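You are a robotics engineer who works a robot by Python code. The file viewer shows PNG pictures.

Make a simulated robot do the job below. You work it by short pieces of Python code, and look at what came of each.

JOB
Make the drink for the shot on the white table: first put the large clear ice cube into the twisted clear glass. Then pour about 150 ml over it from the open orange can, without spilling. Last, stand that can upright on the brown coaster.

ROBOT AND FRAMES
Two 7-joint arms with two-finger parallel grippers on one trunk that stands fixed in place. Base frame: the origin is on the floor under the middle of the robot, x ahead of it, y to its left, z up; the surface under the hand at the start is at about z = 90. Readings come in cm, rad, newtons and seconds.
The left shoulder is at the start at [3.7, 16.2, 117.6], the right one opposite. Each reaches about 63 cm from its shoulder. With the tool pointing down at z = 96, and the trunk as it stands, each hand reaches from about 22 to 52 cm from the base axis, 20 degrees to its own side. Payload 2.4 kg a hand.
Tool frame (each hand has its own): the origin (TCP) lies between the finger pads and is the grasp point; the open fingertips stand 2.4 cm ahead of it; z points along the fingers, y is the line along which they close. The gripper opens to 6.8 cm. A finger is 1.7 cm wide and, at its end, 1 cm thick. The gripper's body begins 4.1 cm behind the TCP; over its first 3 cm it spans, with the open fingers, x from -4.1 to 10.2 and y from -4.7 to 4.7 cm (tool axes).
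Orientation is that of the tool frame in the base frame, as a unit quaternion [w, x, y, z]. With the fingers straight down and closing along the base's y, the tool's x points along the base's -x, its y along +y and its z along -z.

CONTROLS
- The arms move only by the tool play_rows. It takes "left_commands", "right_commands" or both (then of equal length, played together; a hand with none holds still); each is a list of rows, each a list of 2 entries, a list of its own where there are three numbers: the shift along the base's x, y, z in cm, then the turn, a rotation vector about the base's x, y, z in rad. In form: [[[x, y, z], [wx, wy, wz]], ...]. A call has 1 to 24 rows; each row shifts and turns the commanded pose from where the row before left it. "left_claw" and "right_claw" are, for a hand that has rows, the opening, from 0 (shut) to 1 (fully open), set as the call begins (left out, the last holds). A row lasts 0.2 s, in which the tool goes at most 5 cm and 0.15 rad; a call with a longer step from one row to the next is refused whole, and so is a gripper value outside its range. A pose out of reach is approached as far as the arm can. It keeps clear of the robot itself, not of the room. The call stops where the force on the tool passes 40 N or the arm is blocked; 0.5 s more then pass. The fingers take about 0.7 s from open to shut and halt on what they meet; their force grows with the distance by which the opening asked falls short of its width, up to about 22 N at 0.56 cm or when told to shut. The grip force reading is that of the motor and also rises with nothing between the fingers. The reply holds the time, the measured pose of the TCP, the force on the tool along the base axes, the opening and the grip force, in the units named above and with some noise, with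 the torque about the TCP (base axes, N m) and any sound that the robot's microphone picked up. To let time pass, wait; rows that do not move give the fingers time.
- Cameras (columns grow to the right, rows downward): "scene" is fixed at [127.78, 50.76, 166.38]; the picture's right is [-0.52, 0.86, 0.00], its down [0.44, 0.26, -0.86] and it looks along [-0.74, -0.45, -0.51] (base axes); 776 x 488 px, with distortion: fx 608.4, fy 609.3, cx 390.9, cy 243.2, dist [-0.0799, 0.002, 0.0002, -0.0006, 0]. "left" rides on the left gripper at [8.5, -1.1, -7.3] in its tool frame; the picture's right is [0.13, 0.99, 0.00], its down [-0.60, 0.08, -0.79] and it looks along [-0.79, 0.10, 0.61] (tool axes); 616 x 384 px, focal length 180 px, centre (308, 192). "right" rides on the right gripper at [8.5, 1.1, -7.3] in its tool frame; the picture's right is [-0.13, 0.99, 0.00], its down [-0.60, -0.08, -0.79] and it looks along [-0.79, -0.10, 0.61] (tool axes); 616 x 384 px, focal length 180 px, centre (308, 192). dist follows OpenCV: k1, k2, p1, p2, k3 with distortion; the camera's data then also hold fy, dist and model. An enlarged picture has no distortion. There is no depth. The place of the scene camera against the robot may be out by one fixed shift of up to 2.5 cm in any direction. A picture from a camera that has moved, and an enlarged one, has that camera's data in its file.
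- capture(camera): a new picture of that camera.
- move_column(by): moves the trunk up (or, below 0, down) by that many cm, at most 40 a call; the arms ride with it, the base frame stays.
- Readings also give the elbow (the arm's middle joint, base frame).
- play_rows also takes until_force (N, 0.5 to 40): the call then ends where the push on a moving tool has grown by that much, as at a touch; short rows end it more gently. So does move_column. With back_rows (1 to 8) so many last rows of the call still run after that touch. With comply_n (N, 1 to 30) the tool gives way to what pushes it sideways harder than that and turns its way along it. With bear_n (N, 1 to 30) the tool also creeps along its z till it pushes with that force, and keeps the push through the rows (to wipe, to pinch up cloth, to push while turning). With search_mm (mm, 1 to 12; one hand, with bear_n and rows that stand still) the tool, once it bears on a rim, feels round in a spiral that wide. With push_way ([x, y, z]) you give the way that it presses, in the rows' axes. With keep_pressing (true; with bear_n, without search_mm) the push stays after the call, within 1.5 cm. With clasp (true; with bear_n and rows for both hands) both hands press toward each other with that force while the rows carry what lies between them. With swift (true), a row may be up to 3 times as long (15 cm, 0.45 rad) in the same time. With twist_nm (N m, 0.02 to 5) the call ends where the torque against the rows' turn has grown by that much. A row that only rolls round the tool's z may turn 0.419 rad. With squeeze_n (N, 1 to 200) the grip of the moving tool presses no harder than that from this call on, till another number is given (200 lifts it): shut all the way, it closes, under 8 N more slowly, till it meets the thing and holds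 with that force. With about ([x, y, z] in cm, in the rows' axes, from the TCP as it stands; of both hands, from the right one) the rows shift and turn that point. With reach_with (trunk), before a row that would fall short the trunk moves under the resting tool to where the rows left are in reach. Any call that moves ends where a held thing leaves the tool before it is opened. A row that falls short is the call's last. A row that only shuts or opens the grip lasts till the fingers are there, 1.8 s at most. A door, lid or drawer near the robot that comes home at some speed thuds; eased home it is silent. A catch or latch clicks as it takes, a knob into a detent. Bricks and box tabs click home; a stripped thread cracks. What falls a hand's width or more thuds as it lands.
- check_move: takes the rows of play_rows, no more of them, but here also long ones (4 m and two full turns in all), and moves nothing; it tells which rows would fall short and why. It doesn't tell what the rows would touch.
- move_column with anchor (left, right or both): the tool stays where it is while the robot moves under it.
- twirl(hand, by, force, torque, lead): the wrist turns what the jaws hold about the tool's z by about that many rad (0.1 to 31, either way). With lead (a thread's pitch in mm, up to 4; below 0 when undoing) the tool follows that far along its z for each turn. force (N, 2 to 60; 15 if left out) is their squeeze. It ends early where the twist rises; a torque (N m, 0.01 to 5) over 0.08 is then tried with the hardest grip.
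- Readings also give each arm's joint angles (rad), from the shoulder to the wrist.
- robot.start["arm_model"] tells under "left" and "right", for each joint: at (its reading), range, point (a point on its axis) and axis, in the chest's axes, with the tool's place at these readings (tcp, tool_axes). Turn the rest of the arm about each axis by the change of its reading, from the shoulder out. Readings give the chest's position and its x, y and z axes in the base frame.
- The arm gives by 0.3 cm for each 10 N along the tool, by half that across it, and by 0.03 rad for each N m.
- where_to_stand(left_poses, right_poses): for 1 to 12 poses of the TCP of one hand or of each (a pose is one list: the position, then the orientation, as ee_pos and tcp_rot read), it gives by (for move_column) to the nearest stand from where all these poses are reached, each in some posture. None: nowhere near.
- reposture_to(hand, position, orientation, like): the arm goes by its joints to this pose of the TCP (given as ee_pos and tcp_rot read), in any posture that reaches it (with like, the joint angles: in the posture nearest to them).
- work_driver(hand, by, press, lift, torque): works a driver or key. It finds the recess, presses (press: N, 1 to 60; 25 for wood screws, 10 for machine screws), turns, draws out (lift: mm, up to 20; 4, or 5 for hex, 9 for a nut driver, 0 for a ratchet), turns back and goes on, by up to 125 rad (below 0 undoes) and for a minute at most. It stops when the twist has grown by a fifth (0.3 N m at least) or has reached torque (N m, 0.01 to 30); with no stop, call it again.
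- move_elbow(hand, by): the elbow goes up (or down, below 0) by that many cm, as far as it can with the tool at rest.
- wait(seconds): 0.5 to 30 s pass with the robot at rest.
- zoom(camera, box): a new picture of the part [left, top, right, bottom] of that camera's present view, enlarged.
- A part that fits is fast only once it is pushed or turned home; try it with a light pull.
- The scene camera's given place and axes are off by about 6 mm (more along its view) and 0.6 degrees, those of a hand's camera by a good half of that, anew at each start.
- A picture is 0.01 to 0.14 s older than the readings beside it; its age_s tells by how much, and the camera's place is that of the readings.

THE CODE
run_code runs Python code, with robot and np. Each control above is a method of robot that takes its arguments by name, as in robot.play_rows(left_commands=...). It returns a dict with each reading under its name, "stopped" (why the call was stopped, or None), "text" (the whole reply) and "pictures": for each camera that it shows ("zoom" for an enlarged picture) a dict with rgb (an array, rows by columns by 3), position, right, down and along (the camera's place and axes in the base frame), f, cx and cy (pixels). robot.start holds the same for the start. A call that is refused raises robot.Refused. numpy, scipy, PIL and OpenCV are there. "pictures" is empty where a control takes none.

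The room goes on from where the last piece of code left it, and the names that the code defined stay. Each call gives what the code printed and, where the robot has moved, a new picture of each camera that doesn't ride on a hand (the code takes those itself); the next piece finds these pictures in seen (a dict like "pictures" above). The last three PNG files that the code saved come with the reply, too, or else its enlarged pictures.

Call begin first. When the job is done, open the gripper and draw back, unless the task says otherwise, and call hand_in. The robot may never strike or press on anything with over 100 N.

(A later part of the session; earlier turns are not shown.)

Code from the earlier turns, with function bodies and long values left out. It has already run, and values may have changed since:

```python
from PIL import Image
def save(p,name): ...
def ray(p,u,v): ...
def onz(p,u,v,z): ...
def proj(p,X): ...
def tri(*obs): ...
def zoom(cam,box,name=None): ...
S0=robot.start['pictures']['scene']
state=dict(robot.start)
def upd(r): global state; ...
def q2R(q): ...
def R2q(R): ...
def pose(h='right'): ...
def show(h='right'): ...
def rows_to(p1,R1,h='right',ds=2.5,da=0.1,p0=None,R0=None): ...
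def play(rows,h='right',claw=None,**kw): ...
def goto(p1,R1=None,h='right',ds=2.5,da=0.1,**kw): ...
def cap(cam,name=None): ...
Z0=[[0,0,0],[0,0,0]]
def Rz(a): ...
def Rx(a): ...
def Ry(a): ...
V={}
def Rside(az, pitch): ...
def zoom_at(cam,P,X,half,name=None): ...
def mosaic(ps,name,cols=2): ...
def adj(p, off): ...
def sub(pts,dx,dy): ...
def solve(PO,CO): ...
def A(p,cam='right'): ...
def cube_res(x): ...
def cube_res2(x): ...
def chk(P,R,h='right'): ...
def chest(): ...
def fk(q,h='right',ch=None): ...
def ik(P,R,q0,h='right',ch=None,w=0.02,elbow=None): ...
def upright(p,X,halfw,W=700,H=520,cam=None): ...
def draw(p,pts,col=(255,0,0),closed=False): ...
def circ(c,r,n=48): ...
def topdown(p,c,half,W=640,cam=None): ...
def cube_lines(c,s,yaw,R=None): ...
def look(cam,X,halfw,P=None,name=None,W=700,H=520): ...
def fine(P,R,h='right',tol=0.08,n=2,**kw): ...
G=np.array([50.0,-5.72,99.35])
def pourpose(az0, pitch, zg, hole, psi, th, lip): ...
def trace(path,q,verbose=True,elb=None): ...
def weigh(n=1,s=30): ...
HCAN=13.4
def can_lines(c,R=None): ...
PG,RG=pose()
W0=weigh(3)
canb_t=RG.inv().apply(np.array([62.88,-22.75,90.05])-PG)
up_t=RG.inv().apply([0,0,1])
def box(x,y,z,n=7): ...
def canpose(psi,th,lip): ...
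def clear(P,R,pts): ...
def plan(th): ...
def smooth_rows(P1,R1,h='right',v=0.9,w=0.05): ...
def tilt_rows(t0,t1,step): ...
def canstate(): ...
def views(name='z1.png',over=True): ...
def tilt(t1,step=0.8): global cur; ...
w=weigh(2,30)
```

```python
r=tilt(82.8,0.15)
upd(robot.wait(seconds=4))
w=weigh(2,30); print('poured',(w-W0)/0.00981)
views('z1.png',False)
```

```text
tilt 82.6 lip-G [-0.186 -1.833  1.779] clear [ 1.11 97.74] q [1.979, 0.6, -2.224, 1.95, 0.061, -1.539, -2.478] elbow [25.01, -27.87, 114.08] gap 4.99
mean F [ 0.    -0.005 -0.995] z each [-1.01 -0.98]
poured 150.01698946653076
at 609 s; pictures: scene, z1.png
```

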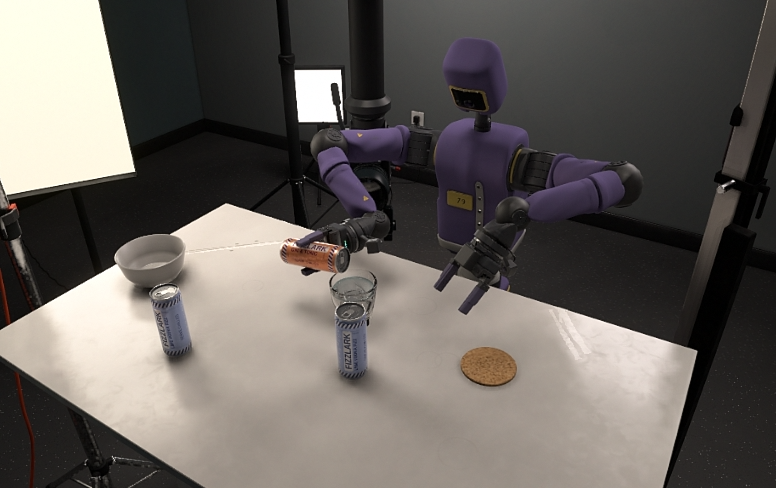

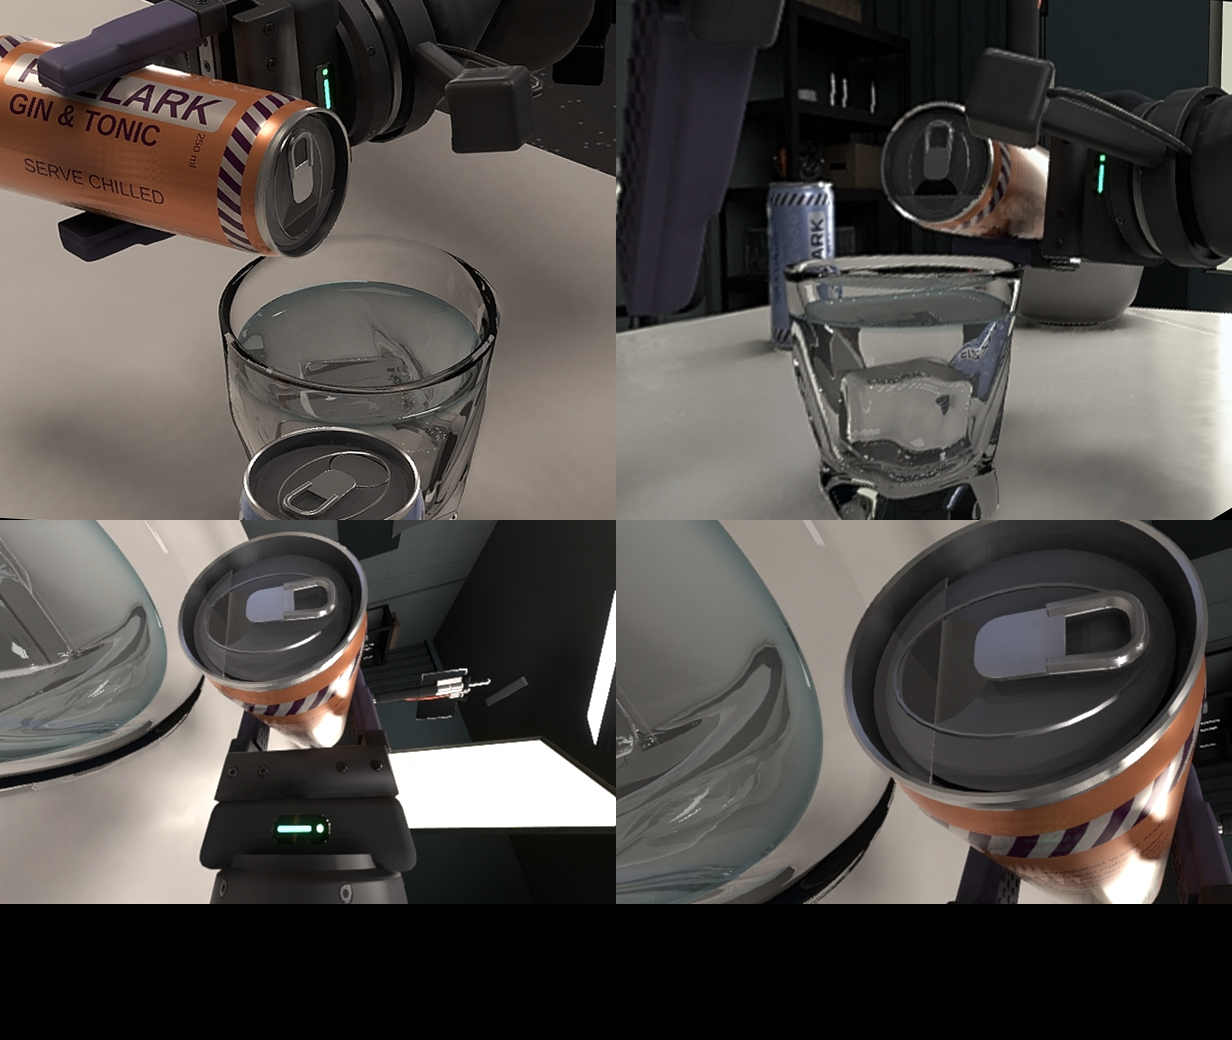

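```python
r=tilt(74,0.6)
r=tilt(40,1.5)
r=tilt(0,1.7)
w=weigh(2,30); print('poured',(w-W0)/0.00981); show()
V['h2']=cap('right')
mosaic([V['h1'],V['h2']],'z1.png')
t=look('scene',G+[0,-4,-2],14,S0,'z2.png')
t=look('left',G+[0,-3,0],14,None,'z3.png')
```

```text
tilt 74.1 lip-G [-0.126 -1.862  2.096] clear [ 0.96 96.97] q [1.946, 0.634, -2.173, 1.953, 0.079, -1.503, -2.386] elbow [24.99, -28.85, 113.27] gap 4.99
tilt 40.2 lip-G [-0.037 -2.182  6.662] clear [ 0.9  95.63] q [1.866, 0.738, -1.937, 1.979, 0.218, -1.354, -2.058] elbow [23.68, -30.27, 111.67] gap 4.99
tilt 0.2 lip-G [ 0.214 -7.583 10.196] clear [ 2.22 96.14] q [1.735, 0.941, -1.698, 2.002, 0.332, -1.038, -1.669] elbow [20.95, -33.89, 109.65] gap 4.99
mean F [-0.01  0.01 -1.06] z each [-1.04 -1.08]
poured 143.3910975195379
t 682.0 stop None p [ 50.22 -15.74 101.98] x [0.334 0.01  0.942] z [ 0.942  0.024 -0.334] F [-0.1, -0.2, -0.7] T [-0.01, -0.01, 0.02] gap 4.99 grip 12.7
   q [1.735, 0.941, -1.698, 2.004, 0.333, -1.04, -1.669] elbow [20.95, -33.89, 109.65] chest [3.27, -0.02, 109.5]
at 682 s; pictures: scene, z1.png, z2.png, z3.png
```

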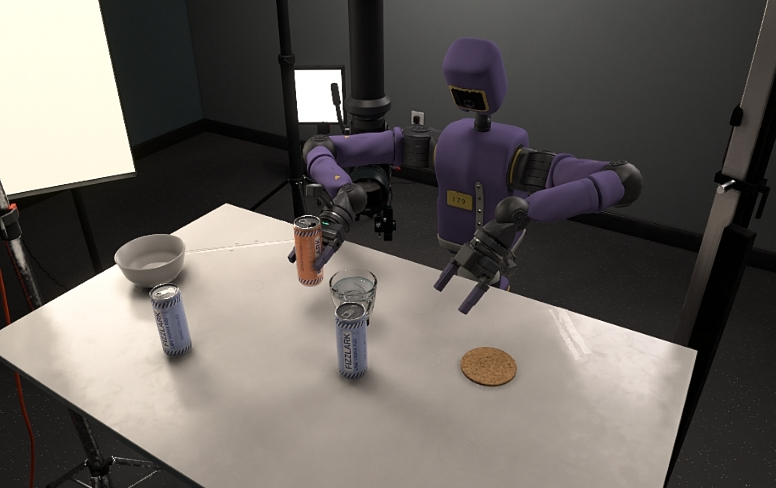

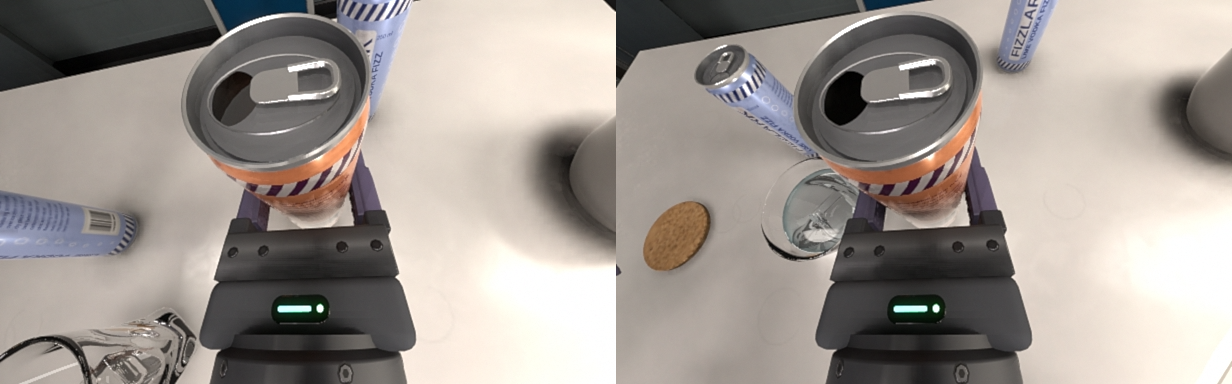

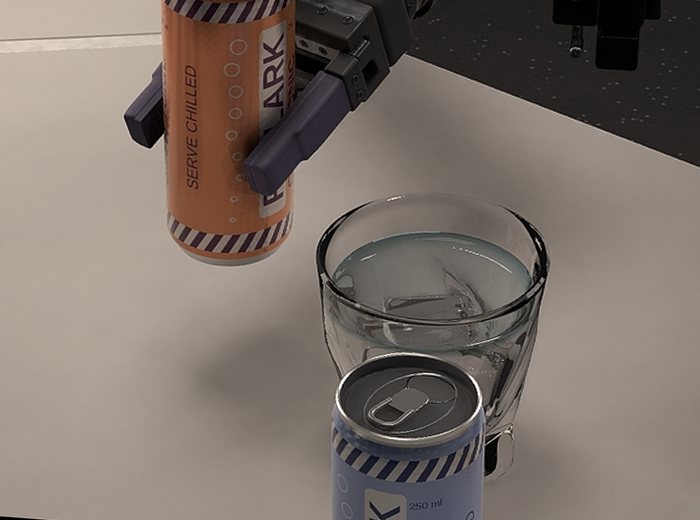

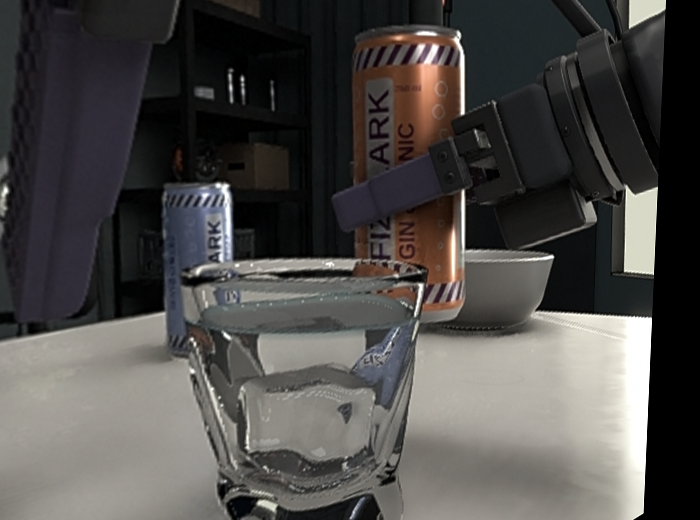

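```python
w=weigh(4,30); print('poured',(w-W0)/0.00981)
S=A(S0,'scene')
def bearing(p,u,v):
    o,d=ray(p,u,v); return o[:2],d[:2]/np.linalg.norm(d[:2])
def cross2(b1,b2):
    t=np.linalg.solve(np.stack([b1[1],-b2[1]],1),b2[0]-b1[0]); return b1[0]+t[0]*b1[1]
for nm,p,uv in [('i1',A(V['i1']),(100,240)),('180',A(V[180]),(140,170)),('180b',A(V[180]),(58,250))]:
    print(nm,cross2(bearing(S,735,150),bearing(p,*uv)), cross2(bearing(S,715,320),bearing(p,*uv)))
RL2=Rside(0,45)*Rz(179)
for P in [[48,36,116],[46,34,120]]:
    chk(P,RL2,'left'); q,e,pts=ik(np.array(P),RL2,state['left_joint angles'],'left'); print(q,e,pts[3],pts[5])
```

```text
mean F [ 0.028  0.    -0.997] z each [-0.98 -1.   -1.03 -0.98]
poured 149.7621474685695
i1 [-0.357 51.429] [-4.22  57.508]
180 [ 3.391 51.394] [-0.052 57.279]
180b [ 7.17 51.36] [ 4.12 57.05]
    every row is in reach
[ 2.268  1.052 -1.67   1.178 -1.57   1.278 -2.982] 0.3912694994825331 [ 16.573  35.75  116.927] [ 36.083  35.634 127.598]
    every row is in reach
[ 2.594  0.977 -2.028  1.181 -1.365  1.277 -2.967] 5.068508697200696e-05 [ 14.951  34.786 120.748] [ 34.266  33.998 131.741]
at 802 s; pictures: scene
```

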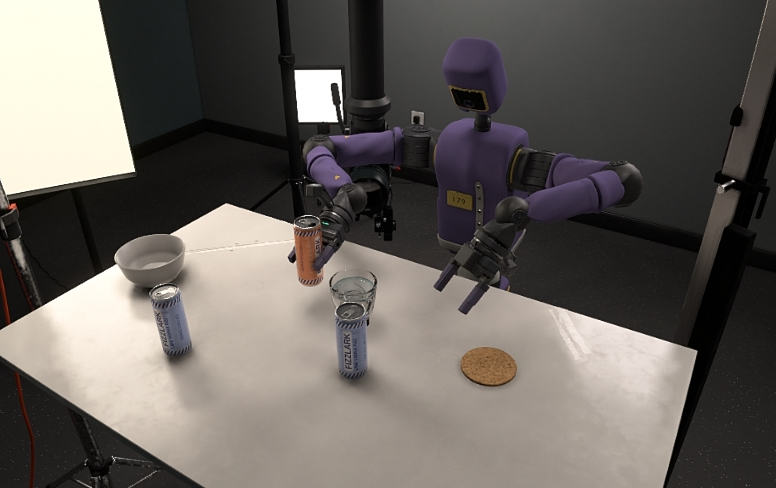

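```python
r=goto([46,22,112],Rside(-15,46)*Rz(179),h='left'); 
r=goto([48,38,116],Rside(5,45)*Rz(179),h='left'); show('left'); show()
def Rup(psi): return Rz(psi)*RG
CO_=np.array([48.85,22.17,90.45])
def tcp_for(cb,psi): return np.array(cb)-Rup(psi).apply(canb_t)
way=[('up',tcp_for([47,-15,102],12),Rup(12)),('via',tcp_for([44,-3,102.5],25),Rup(25)),('via2',tcp_for([45,12,101],40),Rup(40)),('above',tcp_for(CO_+[0,0,3],48),Rup(48)),('down',tcp_for(CO_,48),Rup(48))]
trace(way,np.array(state['right_joint angles']))
rows=[];p0,R0_=pose()
for nm,P,R in way:
    rows.append([(P-p0).tolist(),(R*R0_.inv()).as_rotvec().tolist()]); p0,R0_=P,R
print(robot.check_move(right_commands=rows)['text'])
```

```text
t 805.4 stop None p [ 48.09  38.18 115.91] x [-0.701 -0.077 -0.709] z [ 0.707  0.065 -0.705] F [-0.4, 0.0, -1.1] T [0.0, -0.01, 0.01] gap 6.8 grip 0.0
   q [2.519, 1.012, -2.044, 1.101, -1.41, 1.196, -3.0] elbow [15.56, 35.18, 118.1] chest [3.39, 0.03, 108.39]
t 805.4 stop None p [ 50.02 -15.61 101.99] x [0.334 0.01  0.942] z [ 0.942  0.024 -0.334] F [0.4, -0.6, -1.7] T [-0.01, 0.03, 0.0] gap 4.99 grip 12.8
   q [1.766, 0.944, -1.686, 2.012, 0.372, -1.051, -1.693] elbow [20.76, -34.07, 109.24] chest [3.39, 0.03, 108.39]
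up [ 1.93  1.04 -1.63  2.12  0.63 -0.99 -1.88] err 0.0 elb [ 18.7 -35.5 111.5] wr [ 31.4 -17.4 113.3]
via [ 1.93  0.74 -1.6   2.16  0.62 -1.09 -1.77] err 0.0 elb [ 23.7 -30.3 112.9] wr [ 29.4  -8.8 113.8]
via2 [ 1.86  0.24 -1.6   1.75  0.59 -0.9  -1.82] err 0.0 elb [ 28.3 -19.2 112.4] wr [ 32.4   2.6 112.3]
above [ 1.67 -0.21 -1.72  1.01  0.56 -0.47 -1.96] err 0.0 elb [ 27.6  -8.5 107.5] wr [ 37.7  11.1 104.8]
down [ 1.57 -0.23 -1.71  0.97  0.44 -0.45 -1.92] err 0.0 elb [ 27.3  -8.3 105.3] wr [ 37.7  11.1 101.8]
every row is in reach
at 805 s; pictures: scene
```

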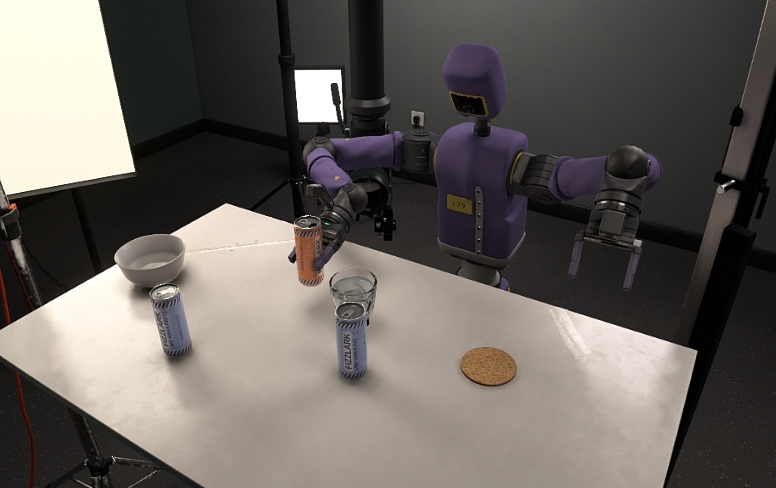

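```python
for nm,P,R in way[:4]:
    r=play(smooth_rows(P,R,v=1.2)); show()
    if r['stopped'] or np.linalg.norm(pose()[0]-P)>1: print('deviation'); break
fine(way[3][1],way[3][2]); show()
P,R=pose(); cb=P+R.apply(canb_t); print('can bottom',cb,'tilt',np.degrees(np.arccos(R.apply(up_t)[2])))
t=look('scene',CO_+[0,0,6],13,S0)
Image.fromarray(draw(t,[circ(CO_,5.0),circ(cb+[0,0,0.7],2.66),circ(cb+[0,0,HCAN],2.5),circ([cb[0],cb[1],90.45],2.4)])).save('z1.png')
Pr=cap('right'); Image.fromarray(draw(A(Pr),[circ(CO_,5.0)])).save('z2.png')
Pl=cap('left','z3.png')
```

```text
t 808.1 stop None p [ 47.26 -15.2  108.03] x [0.329 0.051 0.943] z [ 0.933  0.139 -0.333] F [0.6, 1.0, -1.6] T [0.01, -0.07, -0.01] gap 4.99 grip 13.1
   q [1.932, 1.054, -1.62, 2.135, 0.641, -1.009, -1.89] elbow [18.58, -35.64, 111.37] chest [3.36, 0.01, 108.39]
t 812.0 stop None p [ 43.81  -2.91 108.18] x [0.313 0.123 0.942] z [ 0.877  0.344 -0.336] F [-0.7, -0.3, -1.4] T [0.0, 0.02, -0.01] gap 4.99 grip 12.8
   q [1.934, 0.74, -1.595, 2.203, 0.611, -1.124, -1.749] elbow [23.66, -30.49, 113.22] chest [3.43, 0.21, 108.61]
t 816.2 stop None p [ 44.84  11.85 106.88] x [0.266 0.191 0.945] z [ 0.762  0.558 -0.328] F [-0.2, -0.3, -1.1] T [0.01, -0.01, 0.01] gap 4.99 grip 13.0
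   q [1.857, 0.25, -1.593, 1.789, 0.565, -0.937, -1.801] elbow [28.31, -19.48, 112.39] chest [3.37, 0.28, 108.62]
t 820.9 stop None p [48.93 22.12 99.19] x [0.23  0.233 0.945] z [ 0.667  0.669 -0.327] F [-0.8, -0.2, -1.4] T [-0.03, 0.04, 0.01] gap 4.99 grip 12.9
   q [1.662, -0.182, -1.702, 1.073, 0.51, -0.499, -1.937] elbow [28.13, -9.48, 107.48] chest [3.46, 0.32, 108.67]
t 822.0 stop None p [48.83 22.05 99.15] x [0.239 0.235 0.942] z [ 0.67   0.662 -0.336] F [-0.7, 0.9, -1.1] T [-0.03, 0.0, -0.02] gap 4.99 grip 12.6
   q [1.669, -0.185, -1.703, 1.075, 0.524, -0.515, -1.937] elbow [27.68, -9.5, 107.54] chest [3.46, 0.33, 108.67]
can bottom [48.854 22.09  93.33 ] tilt 0.23666777050517915
at 822 s; pictures: scene, z1.png, z2.png, z3.png
```

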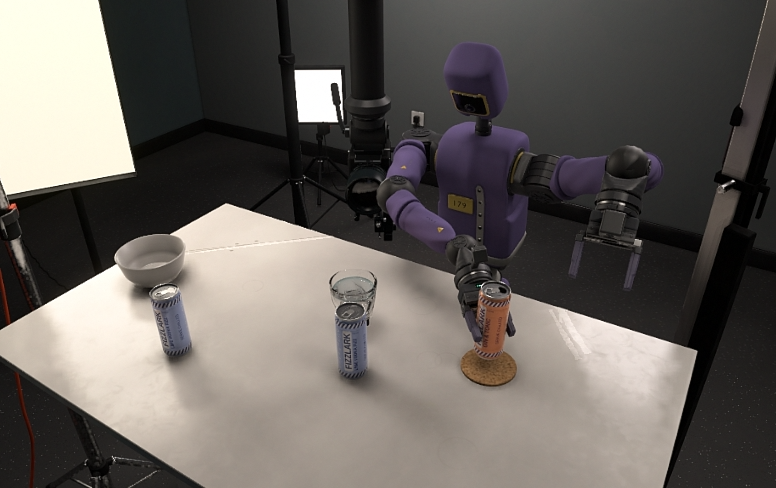

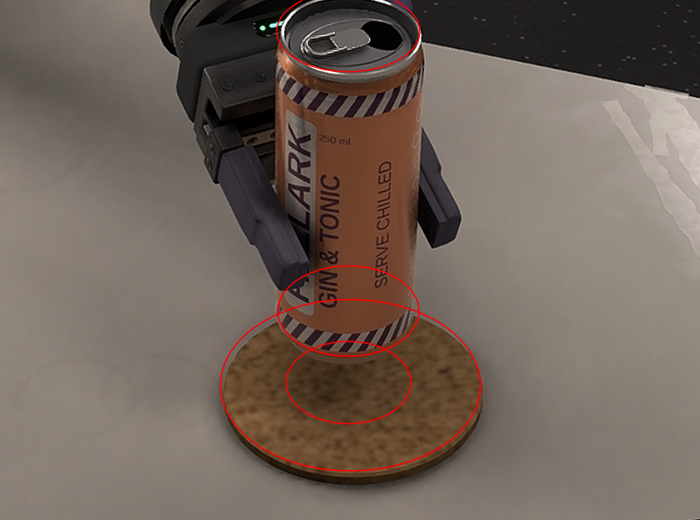

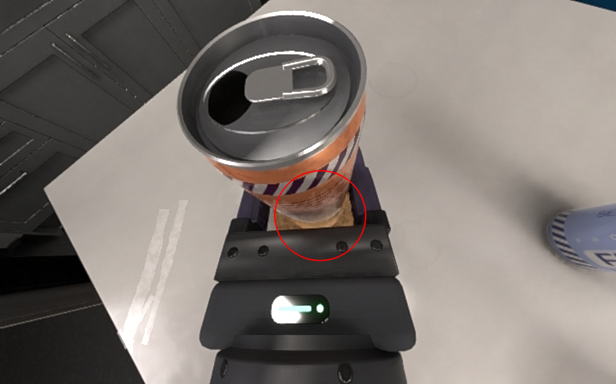

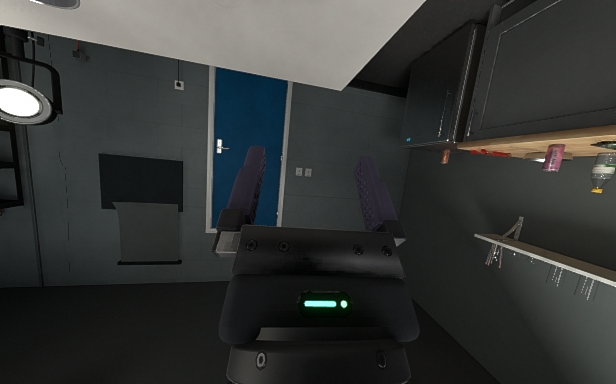

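```python
r=play([[[0.02,0.02,-0.4],[0,0,0]]]*5,until_force=3); show()
r=play([[[0,0,-0.08],[0,0,0]]]*20,until_force=2.0); show()
r=upd(robot.wait(seconds=3)); print(r['right_mean force'])
P,R=pose(); cb=P+R.apply(canb_t); print('can bottom',cb,'tilt',np.degrees(np.arccos(R.apply(up_t)[2])))
t=look('scene',CO_+[0,0,5],12,S0,'z1.png')
```

```text
t 823.4 stop None p [48.92 22.21 97.16] x [0.239 0.235 0.942] z [ 0.67   0.662 -0.336] F [-0.6, -0.8, -1.3] T [0.02, 0.04, 0.01] gap 4.99 grip 12.7
   q [1.604, -0.202, -1.705, 1.035, 0.447, -0.49, -1.915] elbow [27.67, -9.2, 106.09] chest [3.46, 0.33, 108.67]
STOPPED stopped in row 13 (right hand): the force on the tool changed by as much as was asked; the commanded pose now lies on the row's line, as far along as the tool got
t 826.5 stop stopped in row 13 (right hand): the force on the tool changed by as much as was asked; the commanded pose now lies on the row's line, as far along as the tool got p [48.89 22.28 96.36] x [0.244 0.231 0.942] z [ 0.669  0.662 -0.336] F [-0.8, -0.3, -1.0] T [0.03, -0.01, 0.02] gap 4.99 grip 12.6
   q [1.576, -0.204, -1.7, 1.03, 0.407, -0.492, -1.897] elbow [27.58, -8.73, 105.48] chest [3.45, 0.33, 108.67]
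[0.01, -0.03, -0.86]
can bottom [48.887 22.334 90.54 ] tilt 0.41979889534959247
at 830 s; pictures: scene, z1.png
```

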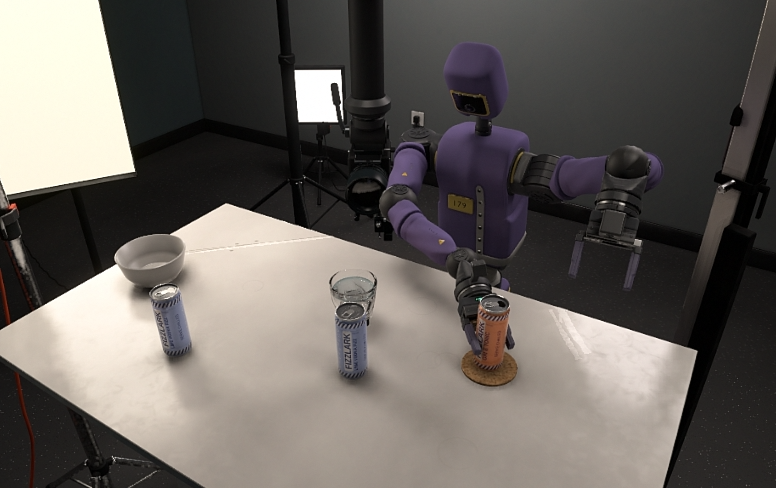

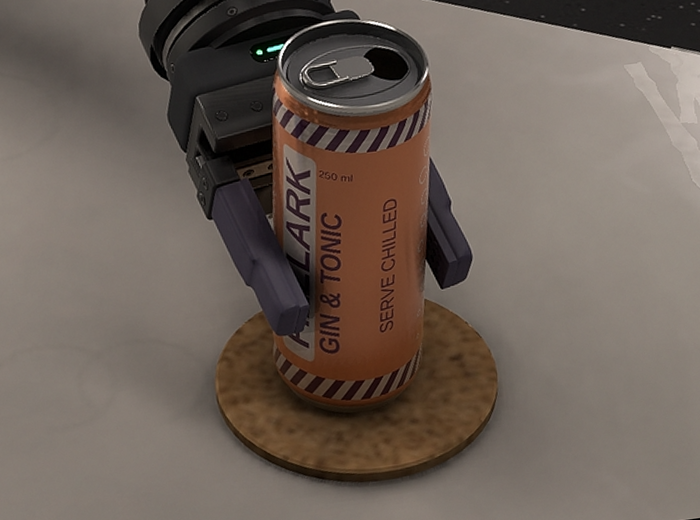

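```python
for i in range(3):
    r=play([[[0,0,-0.03],[0,0,0]]]*2); r=upd(robot.wait(seconds=2)); print(r['right_mean force'],r['right_ee_pos'])
    if r['right_mean force'][2]>-0.2: break
r=play([Z0]*4,claw=5.6/6.8); show()
r=play([Z0]*4,claw=1.0); show()
t=look('scene',CO_+[0,0,5],12,S0,'z1.png')
P,R=pose(); tz=R.apply([0,0,1])
r=play([[(-tz*0.5).tolist(),[0,0,0]]]*16,until_force=3); show()
t=look('scene',CO_+[0,0,5],12,S0,'z2.png')
Pr=cap('right','z3.png')
```

```text
[0.06, 0.03, -1.06] [48.89, 22.27, 96.36]
[-0.07, 0.4, 2.46] [48.92, 22.14, 96.48]
t 835.8 stop None p [48.96 22.19 96.47] x [0.245 0.229 0.942] z [ 0.673  0.659 -0.335] F [0.0, 1.0, -0.2] T [0.0, 0.02, 0.04] gap 5.66 grip 0.1
   q [1.574, -0.206, -1.7, 1.023, 0.408, -0.487, -1.897] elbow [27.4, -8.9, 105.56] chest [3.55, 0.33, 108.67]
t 837.2 stop None p [48.88 22.21 96.36] x [0.24  0.226 0.944] z [ 0.674  0.661 -0.33 ] F [0.7, -0.3, -0.1] T [0.04, 0.0, -0.03] gap 6.81 grip 0.1
   q [1.567, -0.204, -1.695, 1.025, 0.386, -0.489, -1.89] elbow [27.6, -8.81, 105.38] chest [3.55, 0.33, 108.67]
t 841.4 stop None p [43.4  17.05 99.08] x [0.24  0.226 0.944] z [ 0.674  0.661 -0.33 ] F [-0.1, 0.0, -0.4] T [0.01, 0.0, 0.06] gap 6.81 grip 0.1
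   q [1.613, 0.11, -1.641, 1.667, 0.309, -0.812, -1.789] elbow [28.72, -16.2, 106.37] chest [3.53, 0.28, 108.67]
at 841 s; pictures: scene, z1.png, z2.png, z3.png
```

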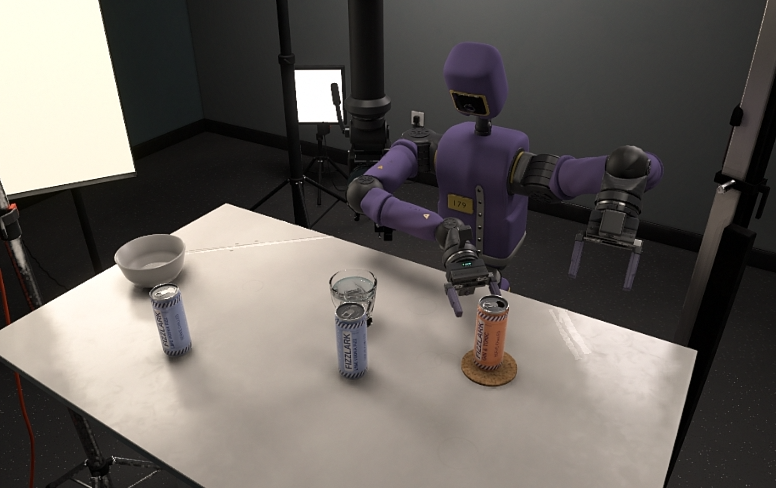

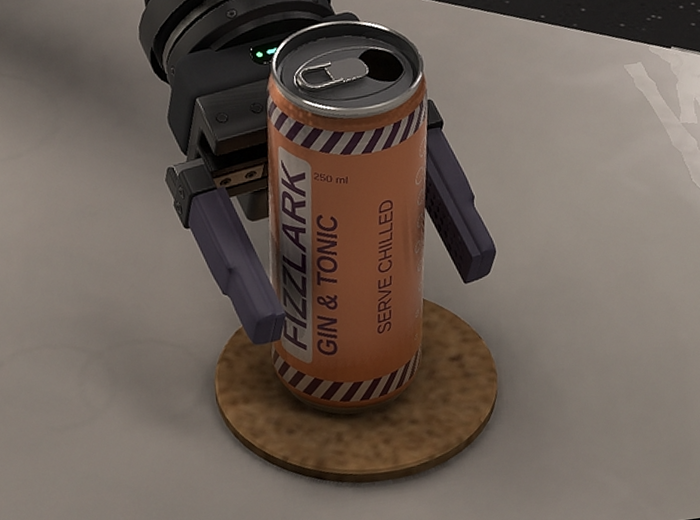

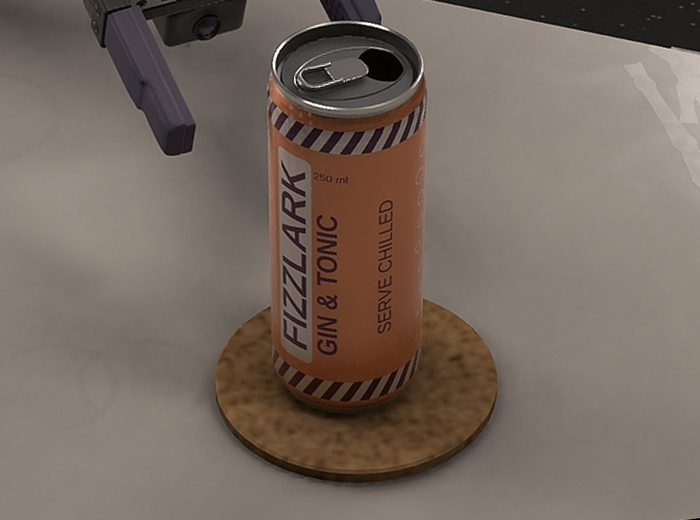

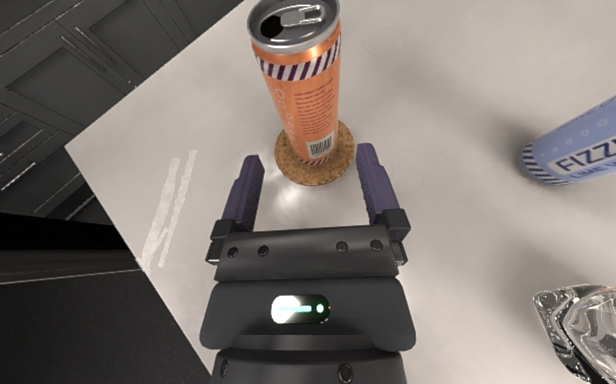

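```python
P,R=pose()
r=goto([41.5,13,112],R,ds=1.5); show()
r=goto([43,-6,115],Rup(15),ds=1.8); show()
upd(robot.wait(seconds=2))
Pr=cap('right','z1.png')
t=look('scene',[52,-10,93],18,S0,'z2.png',W=900,H=600)
S1=cap('scene')
d=np.abs(S1['rgb'].astype(int)-S0['rgb'].astype(int)).max(2)
mosaic([S0['rgb'][190:420,90:560],S1['rgb'][190:420,90:560]],'z3.png',1)
```

```text
t 843.9 stop None p [ 41.52  12.81 111.88] x [0.239 0.225 0.944] z [ 0.674  0.661 -0.329] F [0.0, -0.5, -0.2] T [-0.01, -0.01, 0.0] gap 6.81 grip 0.1
   q [1.981, 0.283, -1.51, 1.845, 0.799, -0.883, -1.937] elbow [27.65, -20.41, 115.43] chest [3.32, 0.19, 108.58]
t 846.6 stop None p [ 42.85  -6.   115.06] x [0.329 0.07  0.942] z [ 0.923  0.188 -0.336] F [0.8, 0.5, -0.1] T [-0.03, 0.0, -0.02] gap 6.81 grip 0.0
   q [2.117, 0.745, -1.487, 2.161, 0.864, -1.325, -1.803] elbow [22.29, -30.58, 116.81] chest [3.32, 0.11, 108.64]
at 849 s; pictures: scene, z1.png, z2.png, z3.png
```

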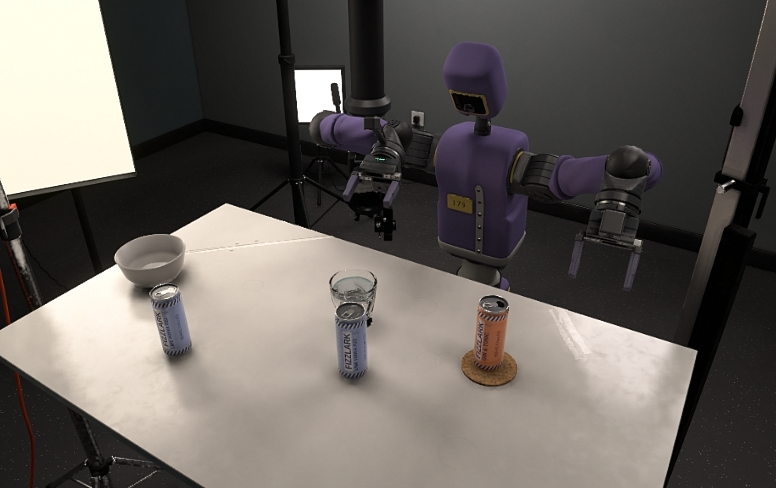

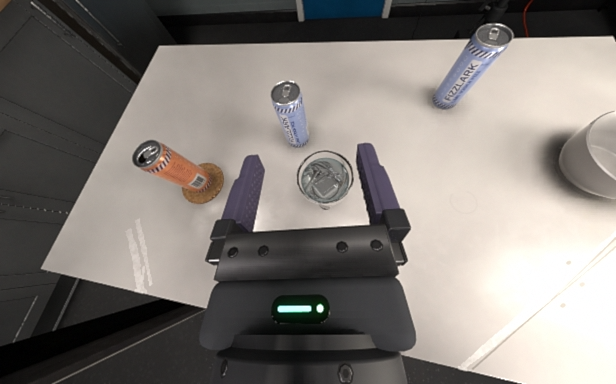

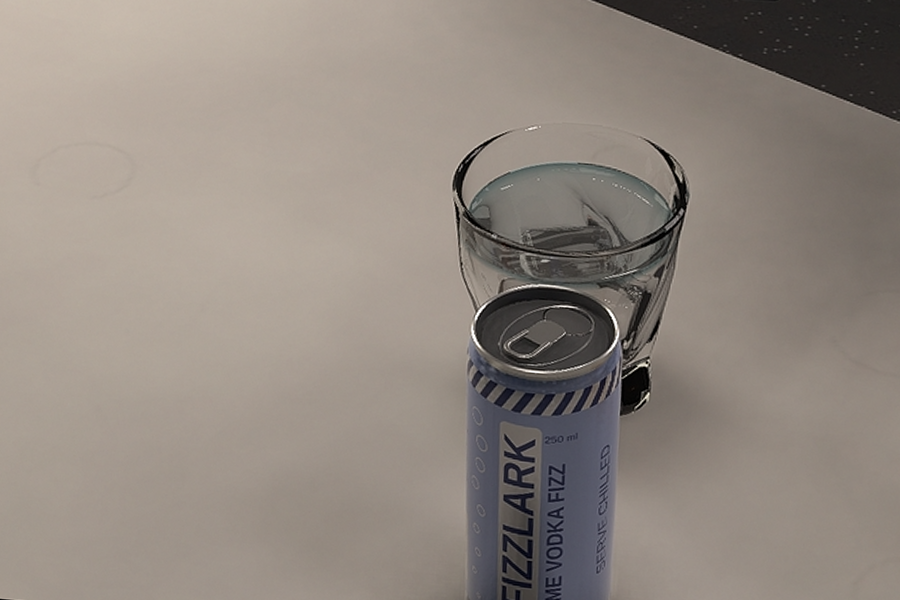

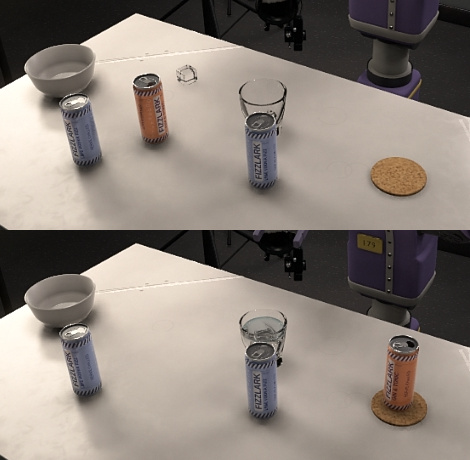

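Request:
hand_in()

```text
Handed in.
```

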